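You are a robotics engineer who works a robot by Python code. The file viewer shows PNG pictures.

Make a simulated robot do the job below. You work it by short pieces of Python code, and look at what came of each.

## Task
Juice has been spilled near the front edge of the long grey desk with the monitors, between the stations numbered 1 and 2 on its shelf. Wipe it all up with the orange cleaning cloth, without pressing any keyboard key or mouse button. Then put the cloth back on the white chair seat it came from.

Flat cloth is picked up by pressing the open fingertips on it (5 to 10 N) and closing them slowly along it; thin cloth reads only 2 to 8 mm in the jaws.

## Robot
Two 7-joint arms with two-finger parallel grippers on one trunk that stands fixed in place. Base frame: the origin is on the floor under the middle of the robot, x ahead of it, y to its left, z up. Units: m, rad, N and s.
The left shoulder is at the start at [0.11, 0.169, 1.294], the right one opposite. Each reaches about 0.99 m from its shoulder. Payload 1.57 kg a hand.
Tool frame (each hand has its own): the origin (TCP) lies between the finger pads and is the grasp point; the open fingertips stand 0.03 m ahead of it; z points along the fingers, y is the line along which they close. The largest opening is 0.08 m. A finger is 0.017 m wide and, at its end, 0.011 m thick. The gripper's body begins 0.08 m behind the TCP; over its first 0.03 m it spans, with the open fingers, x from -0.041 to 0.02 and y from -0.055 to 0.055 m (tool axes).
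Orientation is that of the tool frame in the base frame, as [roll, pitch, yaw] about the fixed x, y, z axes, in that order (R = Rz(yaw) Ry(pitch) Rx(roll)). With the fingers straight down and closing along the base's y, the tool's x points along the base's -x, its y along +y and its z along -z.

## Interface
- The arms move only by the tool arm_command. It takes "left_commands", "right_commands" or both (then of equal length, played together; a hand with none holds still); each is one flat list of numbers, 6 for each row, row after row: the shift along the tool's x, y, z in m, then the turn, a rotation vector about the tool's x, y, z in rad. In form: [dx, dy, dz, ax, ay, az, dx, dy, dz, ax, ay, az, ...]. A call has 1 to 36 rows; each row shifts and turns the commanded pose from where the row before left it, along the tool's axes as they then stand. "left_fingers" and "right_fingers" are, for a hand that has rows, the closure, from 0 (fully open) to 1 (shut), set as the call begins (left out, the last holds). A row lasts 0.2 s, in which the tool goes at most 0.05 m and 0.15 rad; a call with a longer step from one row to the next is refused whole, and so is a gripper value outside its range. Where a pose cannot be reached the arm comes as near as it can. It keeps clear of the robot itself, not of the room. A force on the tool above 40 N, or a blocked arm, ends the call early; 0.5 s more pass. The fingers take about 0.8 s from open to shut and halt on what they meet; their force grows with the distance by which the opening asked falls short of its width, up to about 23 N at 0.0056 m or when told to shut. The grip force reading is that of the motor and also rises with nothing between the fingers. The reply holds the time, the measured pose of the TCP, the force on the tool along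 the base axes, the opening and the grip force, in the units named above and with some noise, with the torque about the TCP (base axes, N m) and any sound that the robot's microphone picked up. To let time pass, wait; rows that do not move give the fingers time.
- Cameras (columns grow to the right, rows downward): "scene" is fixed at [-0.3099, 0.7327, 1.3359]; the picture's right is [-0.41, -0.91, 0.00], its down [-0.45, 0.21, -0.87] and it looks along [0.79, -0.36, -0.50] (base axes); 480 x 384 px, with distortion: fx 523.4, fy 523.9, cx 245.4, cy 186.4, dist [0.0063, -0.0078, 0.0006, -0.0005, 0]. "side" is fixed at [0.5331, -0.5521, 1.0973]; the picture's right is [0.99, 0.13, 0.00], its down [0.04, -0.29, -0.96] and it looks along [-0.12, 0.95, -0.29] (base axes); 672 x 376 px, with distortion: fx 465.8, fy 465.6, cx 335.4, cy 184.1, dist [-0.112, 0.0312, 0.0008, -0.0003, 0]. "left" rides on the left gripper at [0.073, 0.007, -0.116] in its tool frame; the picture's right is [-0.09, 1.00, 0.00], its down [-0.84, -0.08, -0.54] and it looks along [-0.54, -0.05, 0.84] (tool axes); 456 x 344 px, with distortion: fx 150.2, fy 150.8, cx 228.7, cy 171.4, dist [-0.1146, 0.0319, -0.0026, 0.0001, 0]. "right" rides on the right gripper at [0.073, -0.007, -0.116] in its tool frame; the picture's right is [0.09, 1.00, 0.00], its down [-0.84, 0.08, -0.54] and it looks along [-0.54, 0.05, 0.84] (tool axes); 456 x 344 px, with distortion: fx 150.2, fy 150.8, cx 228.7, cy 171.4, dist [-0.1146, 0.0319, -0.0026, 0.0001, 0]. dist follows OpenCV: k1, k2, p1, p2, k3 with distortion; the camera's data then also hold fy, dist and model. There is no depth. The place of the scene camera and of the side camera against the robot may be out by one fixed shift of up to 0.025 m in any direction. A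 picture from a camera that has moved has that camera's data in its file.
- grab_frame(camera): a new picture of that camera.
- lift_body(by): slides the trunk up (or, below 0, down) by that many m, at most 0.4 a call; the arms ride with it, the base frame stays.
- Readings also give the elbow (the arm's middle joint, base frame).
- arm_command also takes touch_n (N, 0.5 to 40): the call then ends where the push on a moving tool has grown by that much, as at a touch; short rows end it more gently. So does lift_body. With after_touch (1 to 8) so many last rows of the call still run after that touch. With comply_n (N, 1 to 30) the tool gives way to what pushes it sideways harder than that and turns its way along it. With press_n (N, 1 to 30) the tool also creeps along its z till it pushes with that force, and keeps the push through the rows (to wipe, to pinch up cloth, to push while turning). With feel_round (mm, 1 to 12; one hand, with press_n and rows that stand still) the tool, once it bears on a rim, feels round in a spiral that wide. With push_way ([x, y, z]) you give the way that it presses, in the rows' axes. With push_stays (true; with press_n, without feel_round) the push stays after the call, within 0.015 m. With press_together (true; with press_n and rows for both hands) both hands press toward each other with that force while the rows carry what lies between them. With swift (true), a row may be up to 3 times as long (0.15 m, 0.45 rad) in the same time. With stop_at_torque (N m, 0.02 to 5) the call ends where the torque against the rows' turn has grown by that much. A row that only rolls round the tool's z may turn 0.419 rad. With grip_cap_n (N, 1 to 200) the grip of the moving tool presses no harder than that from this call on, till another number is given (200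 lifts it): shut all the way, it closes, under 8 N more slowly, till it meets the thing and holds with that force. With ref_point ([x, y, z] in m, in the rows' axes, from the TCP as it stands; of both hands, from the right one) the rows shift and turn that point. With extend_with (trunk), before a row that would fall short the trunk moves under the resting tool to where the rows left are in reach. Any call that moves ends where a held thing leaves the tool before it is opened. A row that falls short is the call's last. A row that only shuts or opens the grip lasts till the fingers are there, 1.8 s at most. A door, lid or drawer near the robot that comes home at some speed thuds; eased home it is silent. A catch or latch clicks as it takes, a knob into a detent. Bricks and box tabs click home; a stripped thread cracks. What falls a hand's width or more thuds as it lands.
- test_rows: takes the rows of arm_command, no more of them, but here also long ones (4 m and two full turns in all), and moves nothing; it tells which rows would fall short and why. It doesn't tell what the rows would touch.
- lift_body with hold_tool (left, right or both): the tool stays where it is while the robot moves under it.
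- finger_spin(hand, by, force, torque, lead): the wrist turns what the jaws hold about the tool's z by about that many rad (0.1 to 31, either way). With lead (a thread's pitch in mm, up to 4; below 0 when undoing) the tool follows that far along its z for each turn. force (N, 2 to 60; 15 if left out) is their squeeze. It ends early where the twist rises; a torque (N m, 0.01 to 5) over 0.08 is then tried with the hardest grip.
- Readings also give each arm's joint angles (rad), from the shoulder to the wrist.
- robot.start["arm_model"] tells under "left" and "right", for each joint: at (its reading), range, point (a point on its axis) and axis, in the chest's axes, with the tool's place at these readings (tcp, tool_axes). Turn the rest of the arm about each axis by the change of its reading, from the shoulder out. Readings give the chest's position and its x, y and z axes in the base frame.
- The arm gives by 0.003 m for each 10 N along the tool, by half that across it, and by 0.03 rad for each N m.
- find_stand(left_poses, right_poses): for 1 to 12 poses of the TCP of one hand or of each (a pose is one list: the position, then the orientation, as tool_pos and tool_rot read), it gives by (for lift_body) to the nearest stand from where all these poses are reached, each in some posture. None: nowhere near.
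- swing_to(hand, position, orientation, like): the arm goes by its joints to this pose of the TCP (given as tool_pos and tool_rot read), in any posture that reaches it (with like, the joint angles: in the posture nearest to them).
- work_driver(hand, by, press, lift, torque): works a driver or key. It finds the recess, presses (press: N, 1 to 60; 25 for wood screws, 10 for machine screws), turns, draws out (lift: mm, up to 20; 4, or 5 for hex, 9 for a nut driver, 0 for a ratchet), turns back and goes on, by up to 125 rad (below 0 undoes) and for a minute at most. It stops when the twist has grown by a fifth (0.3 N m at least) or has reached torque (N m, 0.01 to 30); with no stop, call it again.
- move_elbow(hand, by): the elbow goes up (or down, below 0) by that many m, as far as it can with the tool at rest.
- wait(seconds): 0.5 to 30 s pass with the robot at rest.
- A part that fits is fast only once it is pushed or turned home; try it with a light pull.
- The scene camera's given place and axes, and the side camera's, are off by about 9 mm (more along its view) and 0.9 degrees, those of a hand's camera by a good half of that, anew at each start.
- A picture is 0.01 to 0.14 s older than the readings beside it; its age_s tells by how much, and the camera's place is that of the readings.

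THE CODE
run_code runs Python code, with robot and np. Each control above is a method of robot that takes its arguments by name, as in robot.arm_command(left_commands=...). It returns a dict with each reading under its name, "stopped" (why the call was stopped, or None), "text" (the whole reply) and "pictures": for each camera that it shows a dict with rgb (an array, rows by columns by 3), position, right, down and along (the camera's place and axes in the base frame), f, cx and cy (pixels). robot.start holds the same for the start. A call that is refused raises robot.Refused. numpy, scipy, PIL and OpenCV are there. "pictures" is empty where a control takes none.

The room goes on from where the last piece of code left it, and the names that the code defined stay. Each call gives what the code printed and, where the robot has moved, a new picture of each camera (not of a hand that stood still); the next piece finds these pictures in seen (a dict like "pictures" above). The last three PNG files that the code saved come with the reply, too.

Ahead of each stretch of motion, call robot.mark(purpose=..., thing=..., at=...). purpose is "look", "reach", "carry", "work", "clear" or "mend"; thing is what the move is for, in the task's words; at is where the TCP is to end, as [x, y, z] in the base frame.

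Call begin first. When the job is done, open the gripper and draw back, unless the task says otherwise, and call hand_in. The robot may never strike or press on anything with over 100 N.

Request:
begin()

```text
The code runs in /workdir/runs/start0.
t: 0.0
left_tool_pos: [0.656, 0.1703, 1.0295]
left_tool_rot: [-3.139, -0.002, -3.141]
left_ft_force: [-0.5, -0.3, -0.5]
left_ft_torque: [-0.01, -0.01, -0.02]
left_finger_gap: 0.0802
left_gripper_force: 0.1
left_joint angles: [0.841, 0.635, -0.524, 0.089, 0.328, -0.691, 0.344]
left_elbow: [0.4694, 0.2313, 1.2472]
right_tool_pos: [0.6753, 0.073, 0.9088]
right_tool_rot: [-3.139, -0.003, 3.141]
right_ft_force: [-0.7, -0.4, 0.4]
right_ft_torque: [0.0, 0.01, -0.02]
right_finger_gap: 0.0799
right_gripper_force: 0.1
right_joint angles: [-0.127, 0.564, -0.19, 0.012, 0.044, -0.578, 0.51]
right_elbow: [0.5036, -0.0199, 1.1822]
trunk travel left (down, up): [-0.608, 0.282]
chest position: [0.0034, 0.0009, 1.2093]
chest axes: [[1.0, -0.0002, -0.0035], [0.0002, 1.0, -0.0008], [0.0035, 0.0008, 1.0]]
at 0 s; pictures: scene, right, left, side
```

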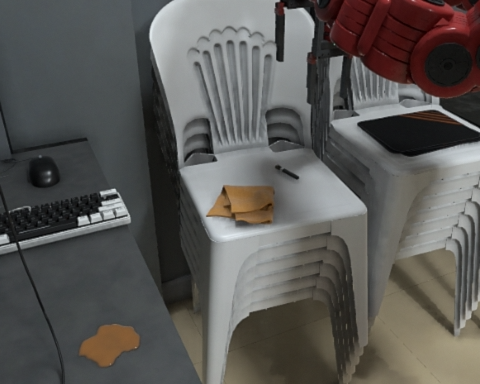

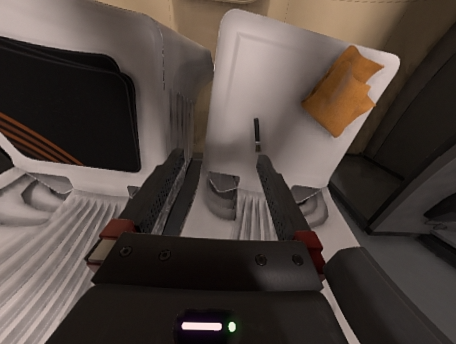

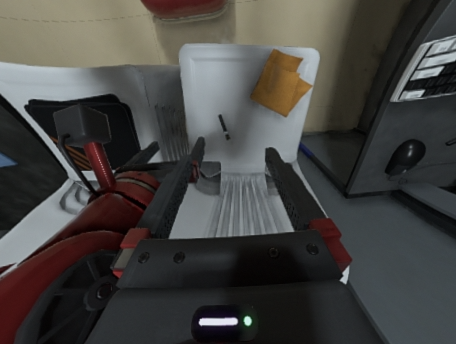

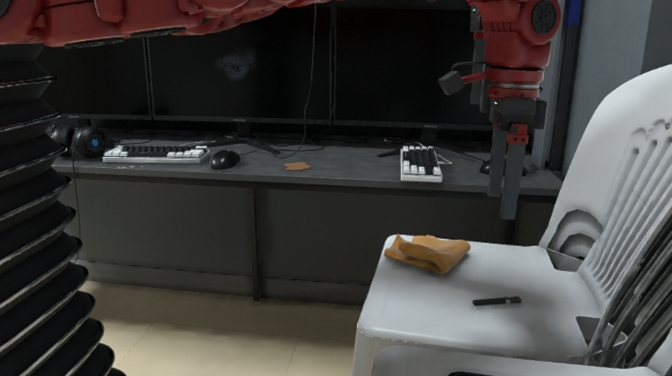

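```python
import cv2
from PIL import Image
S=robot.start
print(S.keys())
for k,p in S['pictures'].items():
    print(k,{a:b for a,b in p.items() if a!='rgb'})
print(S['arm_model'])
def save(rgb,name,box=None,sc=2):
    a=rgb if box is None else rgb[box[1]:box[3],box[0]:box[2]]
    Image.fromarray(cv2.resize(np.ascontiguousarray(a),None,fx=sc,fy=sc,interpolation=cv2.INTER_CUBIC)).save(name)
P0=S['pictures']
save(P0['scene']['rgb'],'a.png',sc=3)
save(P0['side']['rgb'],'b.png',sc=2.4)
save(P0['left']['rgb'],'c.png',sc=3)
```

```text
dict_keys(['stopped', 'text', 't', 'left_tool_pos', 'left_tool_rot', 'left_ft_force', 'left_ft_torque', 'left_finger_gap', 'left_gripper_force', 'left_joint angles', 'left_elbow', 'right_tool_pos', 'right_tool_rot', 'right_ft_force', 'right_ft_torque', 'right_finger_gap', 'right_gripper_force', 'right_joint angles', 'right_elbow', 'trunk travel left (down, up)', 'chest position', 'chest axes', 'pictures', 'arm_model'])
scene {'position': array([-0.3099,  0.7327,  1.3359]), 'right': array([-0.4119, -0.9112,  0.    ]), 'down': array([-0.4547,  0.2055, -0.8666]), 'along': array([ 0.7897, -0.357 , -0.499 ]), 'f': 523.4, 'cx': 245.4, 'cy': 186.4, 'fy': 523.9, 'dist': array([ 0.0063, -0.0078,  0.0006, -0.0005,  0.    ]), 'model': 'radial', 'age_s': 0.116}
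right {'position': array([0.6037, 0.0645, 1.024 ]), 'right': array([-0.0919,  0.9958, -0.0015]), 'down': array([0.838 , 0.0781, 0.54  ]), 'along': array([ 0.5379,  0.0484, -0.8416]), 'f': 150.2, 'cx': 228.7, 'cy': 171.4, 'fy': 150.8, 'dist': array([-1.146e-01,  3.190e-02, -2.600e-03,  1.000e-04,  0.000e+00]), 'model': 'radial', 'age_s': 0.103}
left {'position': array([0.5821, 0.1761, 1.1445]), 'right': array([ 9.240e-02,  9.957e-01, -5.000e-04]), 'down': array([ 0.8378, -0.0775,  0.5404]), 'along': array([ 0.538 , -0.0504, -0.8414]), 'f': 150.2, 'cx': 228.7, 'cy': 171.4, 'fy': 150.8, 'dist': array([-1.146e-01,  3.190e-02, -2.600e-03,  1.000e-04,  0.000e+00]), 'model': 'radial', 'age_s': 0.13}
side {'position': array([ 0.5331, -0.5521,  1.0973]), 'right': array([0.9914, 0.1308, 0.    ]), 'down': array([ 0.0386, -0.2924, -0.9555]), 'along': array([-0.1249,  0.9473, -0.295 ]), 'f': 465.8, 'cx': 335.4, 'cy': 184.1, 'fy': 465.6, 'dist': array([-0.112 ,  0.0312,  0.0008, -0.0003,  0.    ]), 'model': 'radial', 'age_s': 0.128}
{'left': {'at': [0.84055, 0.63443, -0.52273, 0.08936, 0.32812, -0.69115, 0.344], 'range': [[-2.46091, 2.46091], [-0.41888, 0.64577], [-0.62832, 0.62832], [-0.29671, 0.64577], [-2.86234, 2.86234], [-0.68068, 0.68068], [-3.00197, 3.00197]], 'point': [[0.1055, 0.1683, 0.0861], [0.1654, 0.2348, -0.0621], [0.2545, 0.2913, -0.0267], [0.4658, 0.2329, 0.0401], [0.5131, 0.2159, 0.0681], [0.6461, 0.1684, 0.04], [0.6465, 0.1685, -0.02]], 'axis': [[-0.0035, -0.0008, 1.0], [2.2352, -2.001, 0.0062], [-0.4423, -0.4882, 1.8884], [-0.6836, -3.7739, -1.1358], [-0.8222, 0.2954, -0.4866], [-1.0102, -2.8248, -0.0077], [-0.0059, -0.0006, 1.0]], 'slides': [False, False, False, False, False, False, False], 'tcp': [0.6474, 0.1686, -0.175], 'tool_axes': [[-1.0, -0.0006, -0.0059], [-0.0006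, 1.0, 0.0006], [0.0059, 0.0006, -1.0]]}, 'right': {'at': [-0.12689, 0.56374, -0.18937, 0.01257, 0.04311, -0.57718, 0.51051], 'range': [[-2.46091, 2.46091], [-0.41888, 0.64577], [-0.62832, 0.62832], [-0.29671, 0.64577], [-2.86234, 2.86234], [-0.68068, 0.68068], [-3.00197, 3.00197]], 'point': [[0.1055, -0.1704, 0.0858], [0.1881, -0.1598, -0.0723], [0.2991, -0.1347, -0.0581], [0.4984, -0.0235, -0.0273], [0.5479, 0.0043, -0.0178], [0.6686, 0.0716, -0.08], [0.669, 0.0716, -0.14]], 'axis': [[0.0035, 0.0008, -1.0], [0.3797, -2.9759, -0.0011], [0.2456, 0.0321, -1.9846], [1.9264, -3.5008, 0.1819], [0.8605, 0.4821, 0.1646], [1.4649, -2.618, 0.0089], [0.0055, -0.0003, -1.0]], 'slides': [False, False, False, False, False, False, False], 'tcp': [0.6698, 0.0715, -0.295], 'tool_axes': [[-1.0, 0.0003, -0.0055], [0.0003, 1.0, -0.0003], [0.0055, -0.0003, -1.0]]}}
at 0 s; pictures: a.png, b.png, c.png
```

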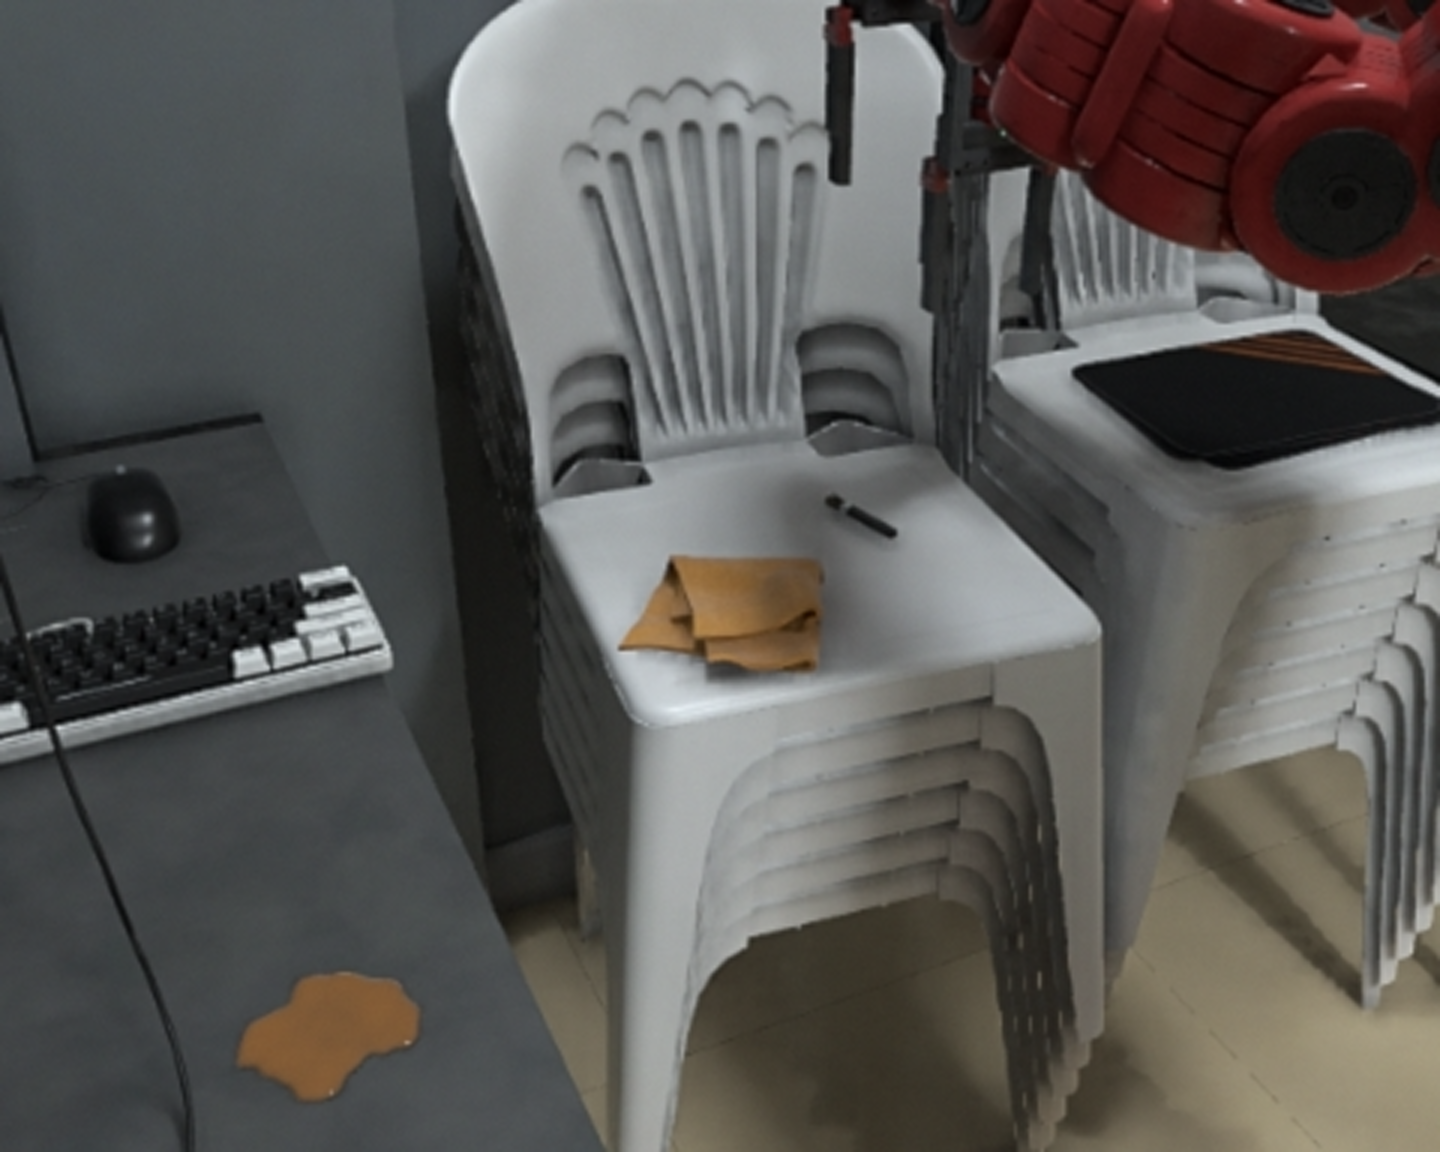

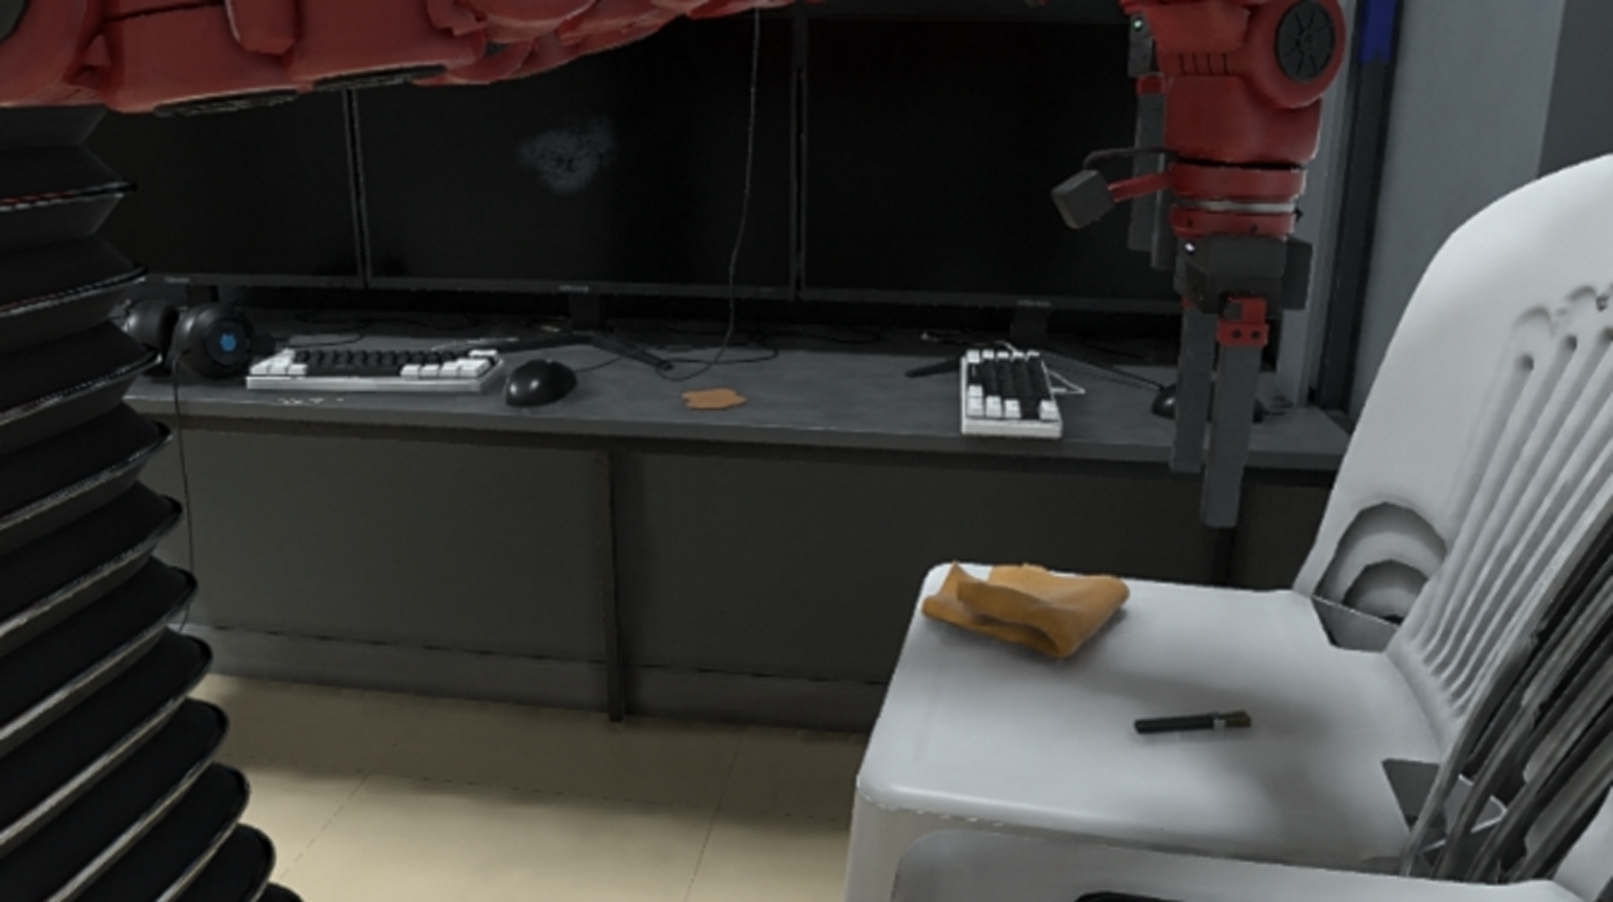

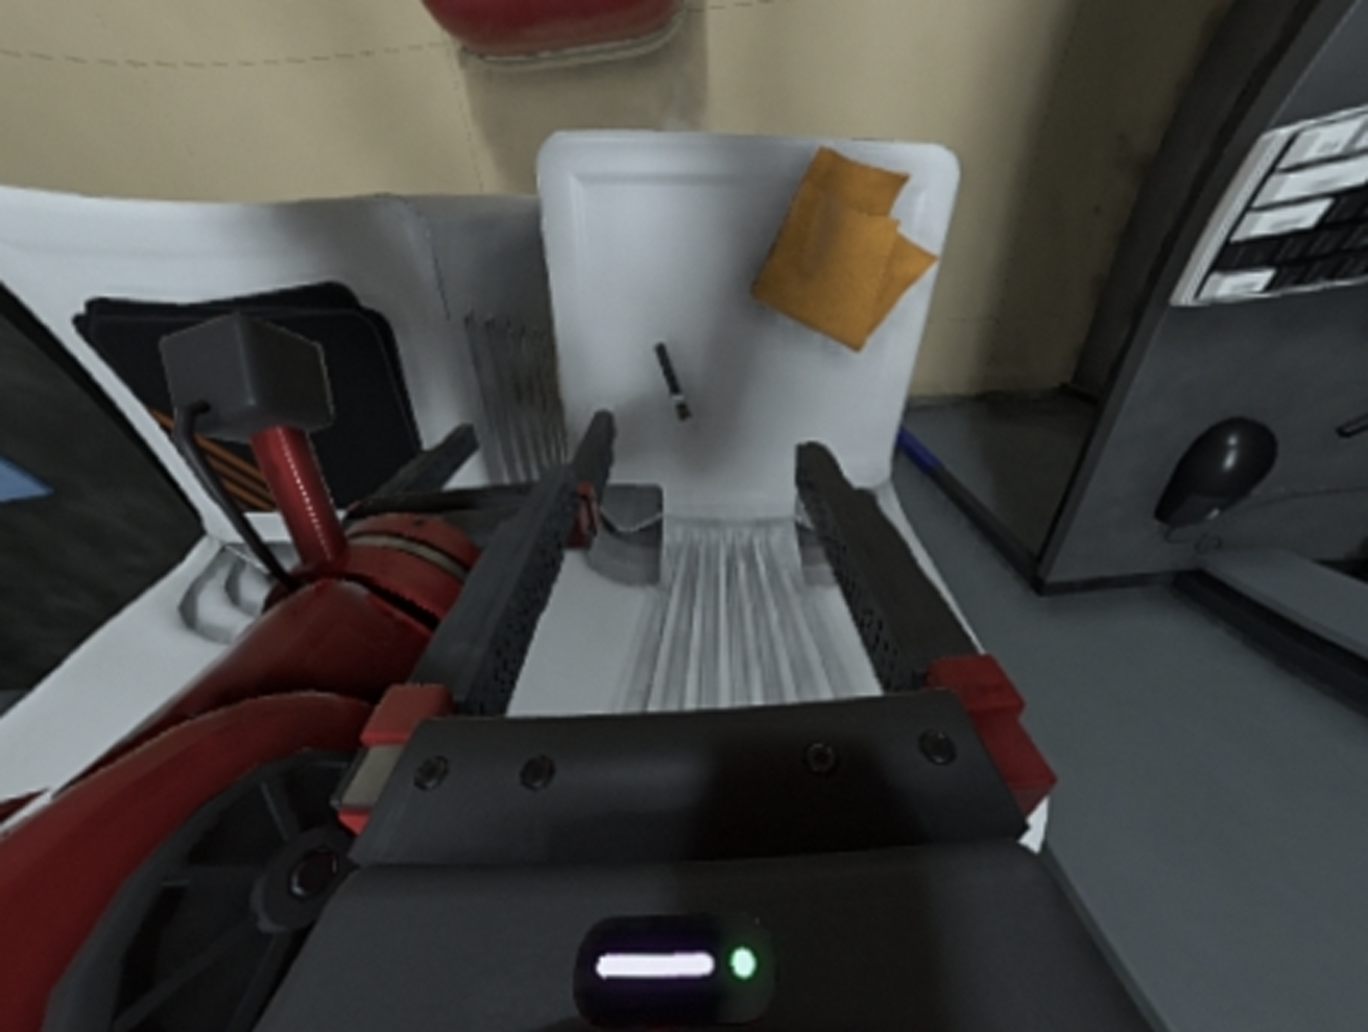

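```python
from scipy.spatial.transform import Rotation as Rot
def K(p): return np.array([[p['f'],0,p['cx']],[0,p.get('fy',p['f']),p['cy']],[0,0,1]])
def Rc(p): return np.stack([p['right'],p['down'],p['along']],1)
def ray(p,uv):
    n=cv2.undistortPointsIter(np.array([[uv]],float),K(p),np.array(p['dist'],float),None,None,(3,100,1e-9))[0,0]
    d=Rc(p)@np.array([n[0],n[1],1]); return np.array(p['position']),d/np.linalg.norm(d)
def proj(p,X):
    Xc=(np.atleast_2d(X)-p['position'])@Rc(p)
    return cv2.projectPoints(Xc,np.zeros(3),np.zeros(3),K(p),np.array(p['dist'],float))[0][:,0]
def tri(*obs):
    A=np.zeros((3,3));b=np.zeros(3);rs=[ray(p,uv) for p,uv in obs]
    for o,d in rs:
        M=np.eye(3)-np.outer(d,d);A+=M;b+=M@o
    X=np.linalg.solve(A,b)
    return X.round(4),[round(float(np.linalg.norm(np.cross(X-o,d))),4) for o,d in rs]
def onz(p,uv,z):
    o,d=ray(p,uv);return (o+d*(z-o[2])/d[2]).round(4)
def avg(cam,n=8):
    fr=[robot.grab_frame(camera=cam) for _ in range(n)]
    fr=[f['pictures'][cam] if 'pictures' in f else f for f in fr]
    p=dict(fr[-1]);p['rgb']=np.mean([f['rgb'].astype(float) for f in fr],0).round().astype(np.uint8);return p
A0={c:avg(c) for c in ['scene','side','left','right']}
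def zoom(p,box,sc,gamma=1.0,step=10):
    a=p['rgb'][box[1]:box[3],box[0]:box[2]]
    a=(255*(a/255.)**gamma).astype(np.uint8)
    a=cv2.resize(a,None,fx=sc,fy=sc,interpolation=cv2.INTER_CUBIC)
    for u in range((box[0]//step+1)*step,box[2],step):
        x=int((u-box[0]+.5)*sc);cv2.line(a,(x,0),(x,8),(0,255,0),1);cv2.putText(a,str(u),(x-12,20),0,.4,(0,255,0),1)
    for v in range((box[1]//step+1)*step,box[3],step):
        y=int((v-box[1]+.5)*sc);cv2.line(a,(0,y),(8,y),(0,255,0),1);cv2.putText(a,str(v),(10,y+4),0,.4,(0,255,0),1)
    return a
def sv(a,n): Image.fromarray(a).save(n)
sv(np.vstack([np.hstack([zoom(A0['scene'],(195,160,305,245),7),zoom(A0['side'],(372,205,482,290),7)]),np.hstack([zoom(A0['left'],(220,38,330,123),7),zoom(A0['right'],(290,43,400,128+10),7)[:595]])]),'a.png')
sv(zoom(A0['side'],(180,0,480,210),5,0.55,20),'b.png')
sc,sd,L,R_=[A0[c] for c in ['scene','side','left','right']]
print('spill',tri((sc,(109.5,344)),(sd,(297,166))))
print('brush end',tri((sc,(298,178)),(sd,(473,302)),(L,(219.5,114.5)),(R_,(256,118))))
print('mouse',tri((sc,(44,170)),(L,(406,156))))
```

```text
spill (array([0.2623, 0.6875, 0.7616]), [0.002, 0.002])
brush end (array([0.6748, 0.1363, 0.6937]), [0.0094, 0.0058, 0.0045, 0.0066])
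mouse (array([0.8252, 0.7138, 0.7711]), [0.0081, 0.0081])
at 0 s; pictures: a.png, b.png
```

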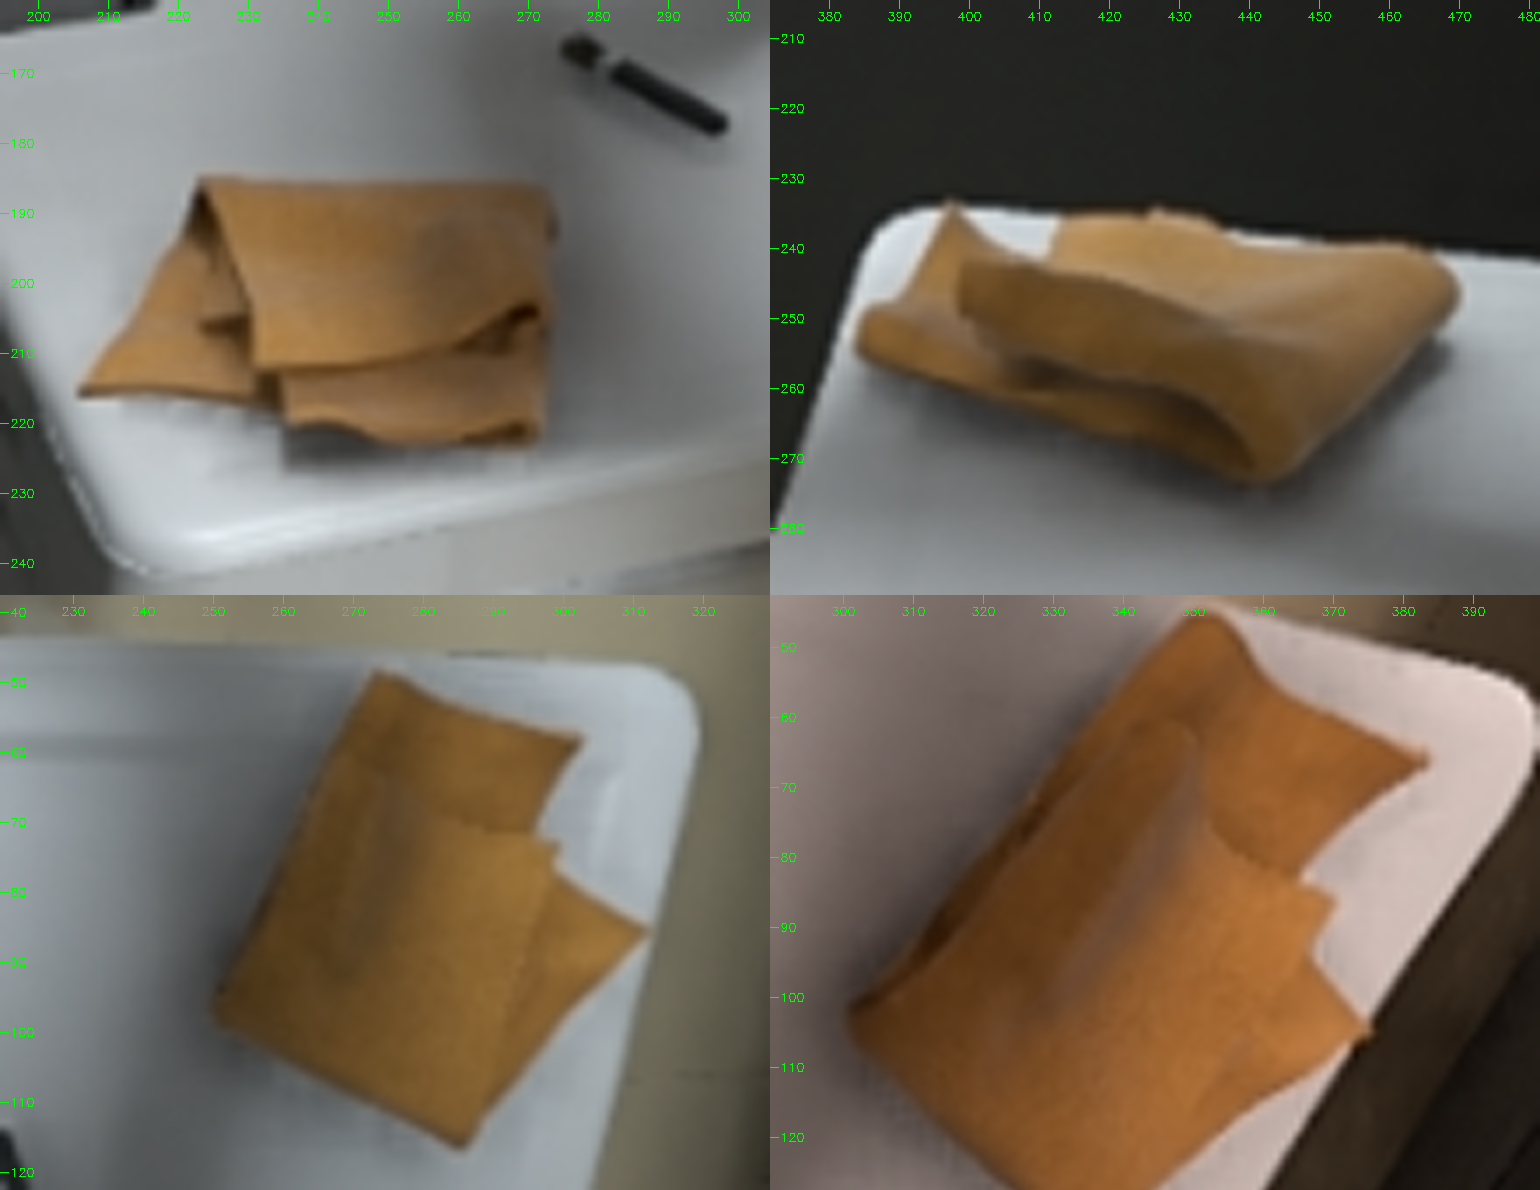

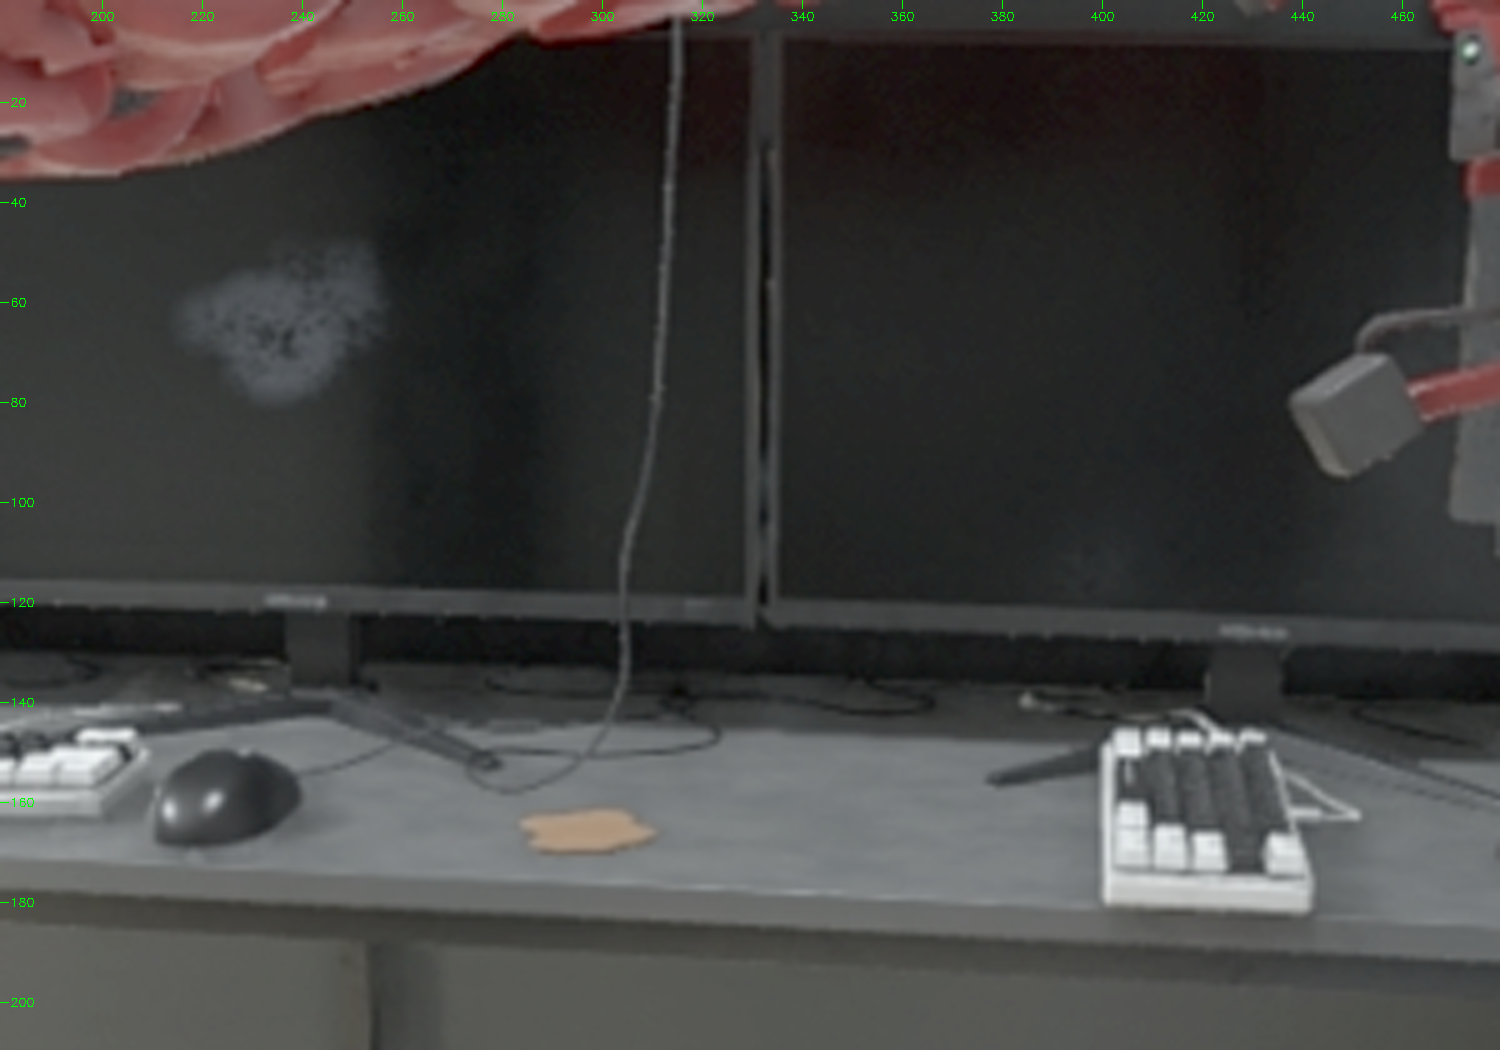

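```python
pts={
'cloth tip left':[(sc,(206,215.5)),(L,(312,85.5)),(R_,(375,104.5))],
'cloth back-left':[(sc,(223.5,185.5)),(sd,(469,245)),(L,(285.5,116)),],
'cloth back-right':[(sc,(273.5,190)),(sd,(443,271)),(L,(250,96.5)),(R_,(301,102))],
'cloth front-right':[(sc,(271,221.5)),(sd,(384.5,252)),(L,(274,48.5)),(R_,(352.5,45.5))],
'cloth front-left':[(sc,(235,220)),(sd,(397.5,233.5)),(L,(302.5,58)),(R_,(383.5,66))],
'cloth top corner':[(sc,(231,211.5)),(sd,(413,235.5)),(L,(299,73.5)),(R_,(370,85.5))],
}
for k,v in pts.items(): print(k,tri(*v), 'hands only',tri(*[o for o in v if o[0] is L or o[0] is R_]) if sum(o[0] is L or o[0] is R_ for o in v)==2 else '')
print('kb corner',tri((sc,(130,221)),(sd,(400.5,180))))
# cable
cs=[(0,189),(8,217),(19,248),(33,283),(48,320),(58,345),(63,370),(63,383)]
cd=np.array([(315,3),(313,40),(311,80),(308,97),(304.5,113),(304.5,135),(301,145),(295,152),(288,156.5),(281,158),(274,155)],float)
cdi=np.concatenate([np.linspace(cd[i],cd[i+1],20) for i in range(len(cd)-1)])
for u in cs:
    r=[tri((sc,u),(sd,tuple(v))) for v in cdi]; i=int(np.argmin([x[1][0] for x in r])); print(u,cdi[i],r[i])
for z in (0.75,0.76):
    print(z,'edge',[onz(sc,u,z) for u in [(87,140),(130,228),(170,315),(201,383)]])
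    print('edge side',[onz(sd,u,z) for u in [(180,172),(300,176.5),(400,181)]])
    print('mouse side',[onz(sd,u,z) for u in [(210,167),(225,169),(239,162)]],'foot',onz(sd,(279,153),z),onz(sd,(377,156),z),'cable',onz(sd,(281,158),z))
    print('spill',[onz(sc,u,z) for u in [(79,352),(84,340),(100,326),(116,324),(133,327),(140,338),(137,348),(112,365),(101,367)]])
sv(zoom(sc,(0,230,220,384),6,0.7,20),'a.png')
sv(zoom(sc,(0,0,220,260),4,0.6,20),'b.png')
sv(zoom(L,(290,0,456,344),4,0.6,20),'c.png')
```

```text
cloth tip left (array([0.617 , 0.4032, 0.6893]), [0.009, 0.0019, 0.0087]) hands only (array([0.6155, 0.4159, 0.6652]), [0.0016, 0.0016])
cloth back-left (array([0.692 , 0.3311, 0.7096]), [0.0087, 0.0056, 0.0034]) hands only 
cloth back-right (array([0.6325, 0.2249, 0.7014]), [0.0115, 0.0053, 0.0045, 0.0096]) hands only (array([0.6345, 0.2341, 0.66  ]), [0.0015, 0.0015])
cloth front-right (array([0.5255, 0.2884, 0.6993]), [0.0068, 0.0056, 0.0031, 0.0077]) hands only (array([0.5213, 0.2986, 0.6703]), [0.0013, 0.0013])
cloth front-left (array([0.55  , 0.3604, 0.7074]), [0.0089, 0.0058, 0.0009, 0.0094]) hands only (array([0.5473, 0.372 , 0.6806]), [0.0015, 0.0015])
cloth top corner (array([0.5828, 0.3552, 0.7075]), [0.0099, 0.0059, 0.0015, 0.01]) hands only (array([0.5819, 0.3672, 0.6794]), [0.0023, 0.0023])
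kb corner (array([0.5523, 0.5862, 0.7654]), [0.0057, 0.0057])
(0, 189) [311.63157895  67.36842105] (array([0.2903, 0.7758, 1.0275]), [0.0003, 0.0003])
(8, 217) [310.84210526  80.89473684] (array([0.2877, 0.7751, 0.9897]), [0.0005, 0.0005])
(19, 248) [308.31578947  95.21052632] (array([0.2801, 0.7718, 0.9486]), [0.0002, 0.0002])
(33, 283) [304.5 113. ] (array([0.2696, 0.7658, 0.8984]), [0.0003, 0.0003])
(48, 320) [304.31578947 135.52631579] (array([0.269 , 0.7594, 0.8333]), [0.0001, 0.0001])
(58, 345) [299.10526316 147.21052632] (array([0.2539, 0.7543, 0.7992]), [0.0001, 0.0001])
(63, 370) [291.31578947 154.36842105] (array([0.2297, 0.7548, 0.7767]), [0.0, 0.0])
(63, 383) [286.89473684 156.73684211] (array([0.2155, 0.758 , 0.7685]), [0.0001, 0.0001])
0.75 edge [array([1.0145, 0.5944, 0.75  ]), array([0.5615, 0.5883, 0.75  ]), array([0.2974, 0.5882, 0.75  ]), array([0.1554, 0.5884, 0.75  ])]
edge side [array([-0.0601,  0.6205,  0.75  ]), array([0.2833, 0.619 , 0.75  ]), array([0.5483, 0.6121, 0.75  ])]
mouse side [array([0.0041, 0.6824, 0.75  ]), array([0.0557, 0.6667, 0.75  ]), array([0.0694, 0.7487, 0.75  ])] foot [0.1606 0.8776 0.75  ] [0.4767 0.8777 0.75  ] cable [0.1833 0.8128 0.75  ]
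spill [array([0.2795, 0.7304, 0.75  ]), array([0.3   , 0.7199, 0.75  ]), array([0.3189, 0.6929, 0.75  ]), array([0.313 , 0.6696, 0.75  ]), array([0.296 , 0.6473, 0.75  ]), array([0.2695, 0.6433, 0.75  ]), array([0.2522, 0.6521, 0.75  ]), array([0.2361, 0.6919, 0.75  ]), array([0.2389, 0.7067, 0.75  ])]
0.76 edge [array([0.9919, 0.5967, 0.76  ]), array([0.5466, 0.5907, 0.76  ]), array([0.287 , 0.5906, 0.76  ]), array([0.1475, 0.5909, 0.76  ])]
edge side [array([-0.043 ,  0.5867,  0.76  ]), array([0.2905, 0.5853, 0.76  ]), array([0.5479, 0.5786, 0.76  ])]
mouse side [array([0.0193, 0.6469, 0.76  ]), array([0.0694, 0.6316, 0.76  ]), array([0.0828, 0.7112, 0.76  ])] foot [0.1713 0.8364 0.76  ] [0.4783 0.8365 0.76  ] cable [0.1934 0.7735 0.76  ]
spill [array([0.2694, 0.7304, 0.76  ]), array([0.2896, 0.7202, 0.76  ]), array([0.3082, 0.6935, 0.76  ]), array([0.3024, 0.6707, 0.76  ]), array([0.2856, 0.6488, 0.76  ]), array([0.2597, 0.6448, 0.76  ]), array([0.2426, 0.6535, 0.76  ]), array([0.2267, 0.6926, 0.76  ]), array([0.2295, 0.7071, 0.76  ])]
at 0 s; pictures: a.png, b.png, c.png
```

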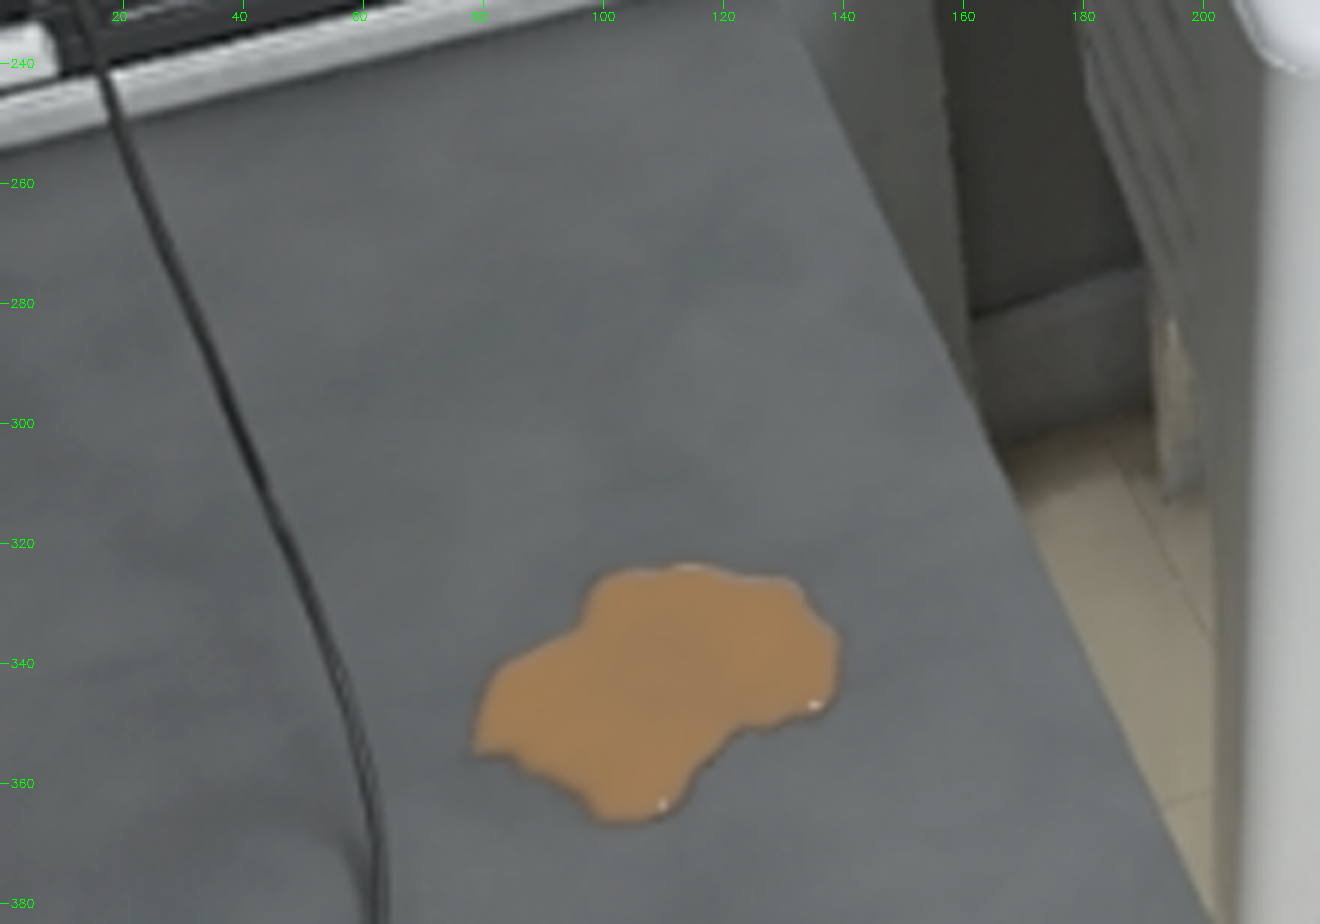

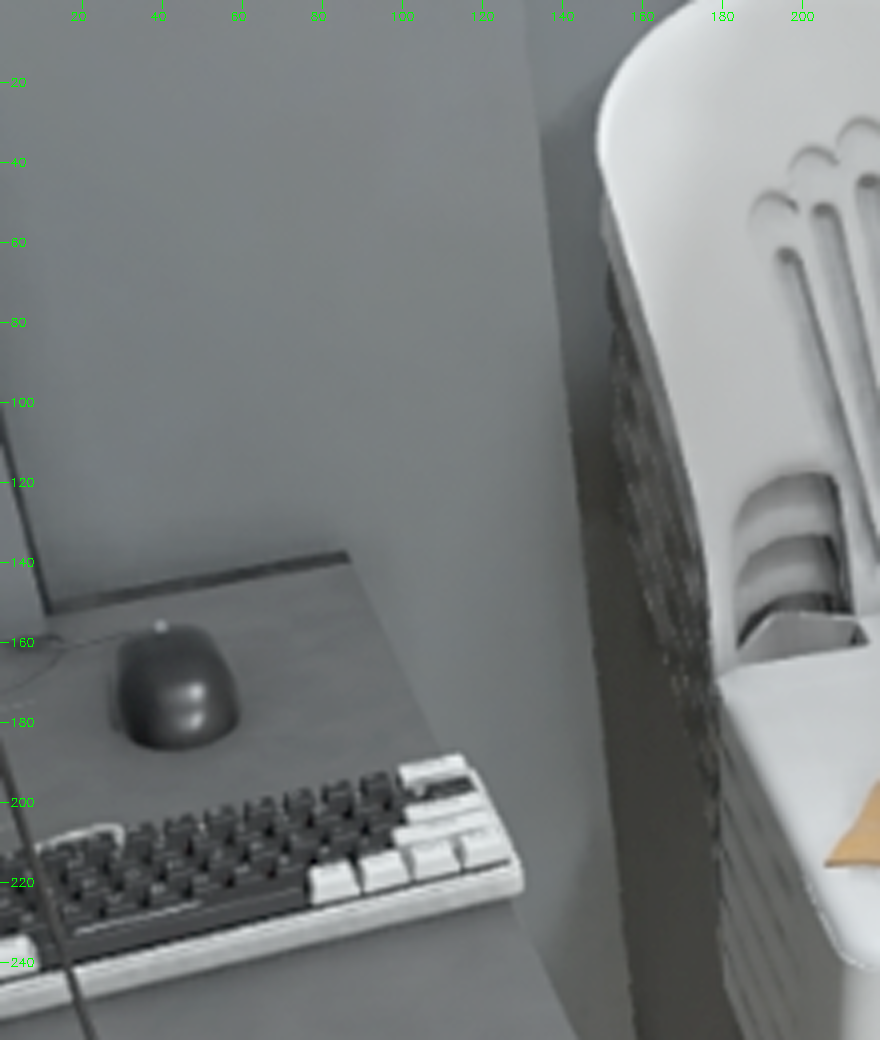

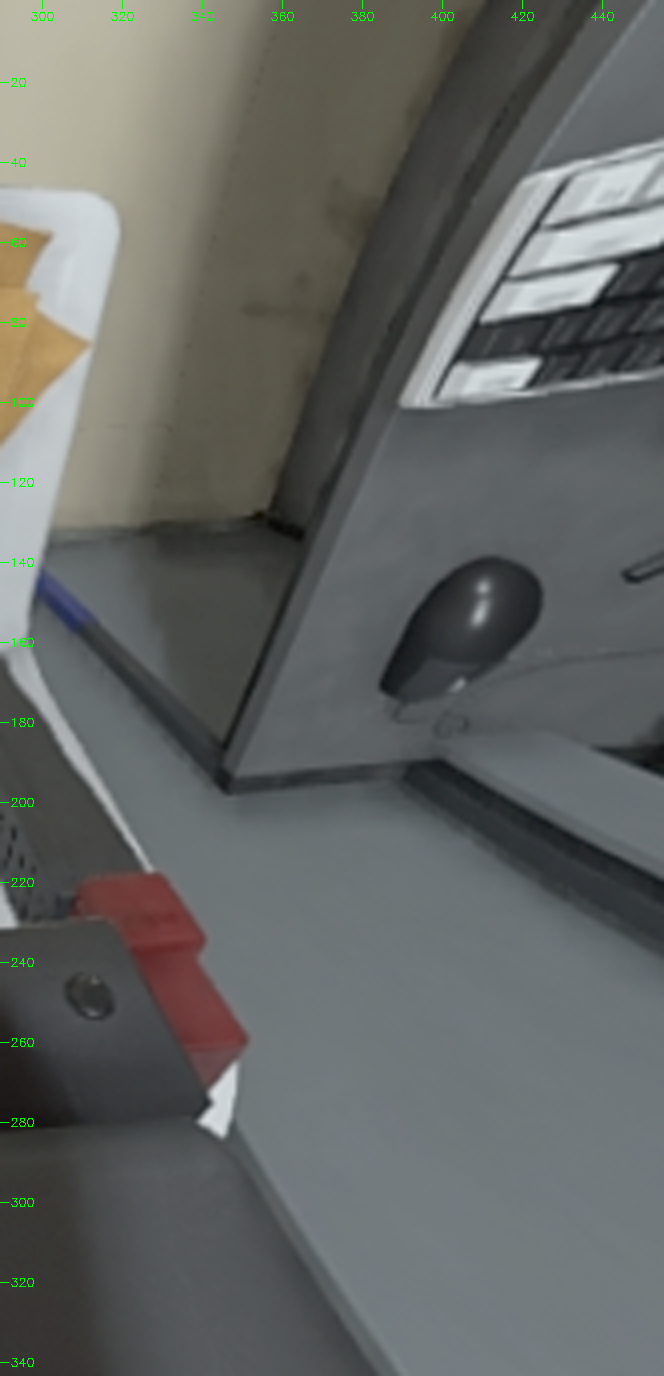

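```python
def mark(a,box,s,uvs,col=(255,0,255)):
    for u,v in uvs: cv2.circle(a,(int((u-box[0]+.5)*s),int((v-box[1]+.5)*s)),3,col,-1)
    return a
def Rm(rpy): return Rot.from_euler('xyz',rpy).as_matrix()
tips=[]
for h in ['left','right']:
    for s in (1,-1): tips.append(np.array(S[h+'_tool_pos'])+Rm(S[h+'_tool_rot'])@np.array([0,s*0.0455,0.03]))
tips=np.array(tips);print(tips)
for c in A0: print(c,proj(A0[c],tips).round(1).tolist())
b=(255,0,375,130);sv(mark(zoom(sc,b,8,0.6),b,8,proj(sc,tips)),'a.png')
b=(440,80,570,235);sv(mark(zoom(sd,b,7,0.6),b,7,proj(sd,tips)),'b.png')
b=(140,110,300,190);sv(np.vstack([mark(zoom(L,b,8,0.6),b,8,proj(L,tips)),mark(zoom(R_,b,8,0.6),b,8,proj(R_,tips[2:]))]),'c.png')
```

```text
[[0.65591284 0.21572202 0.9993822 ]
 [0.65596725 0.12472235 0.99961813]
 [0.67523657 0.11842211 0.87868227]
 [0.67518334 0.02742243 0.8789182 ]]
scene [[279.8, 67.2], [316.6, 61.9], [311.1, 110.3], [344.0, 104.4]]
side [[473.2, 105.9], [482.9, 114.1], [489.6, 196.5], [502.3, 218.6]]
left [[271.8, 153.0], [188.6, 160.1], [202.5, 138.3], [156.4, 143.1]]
right [[957.3, 380.5], [372.6, 263.3], [271.8, 158.3], [188.2, 151.3]]
at 0 s; pictures: a.png, b.png, c.png
```

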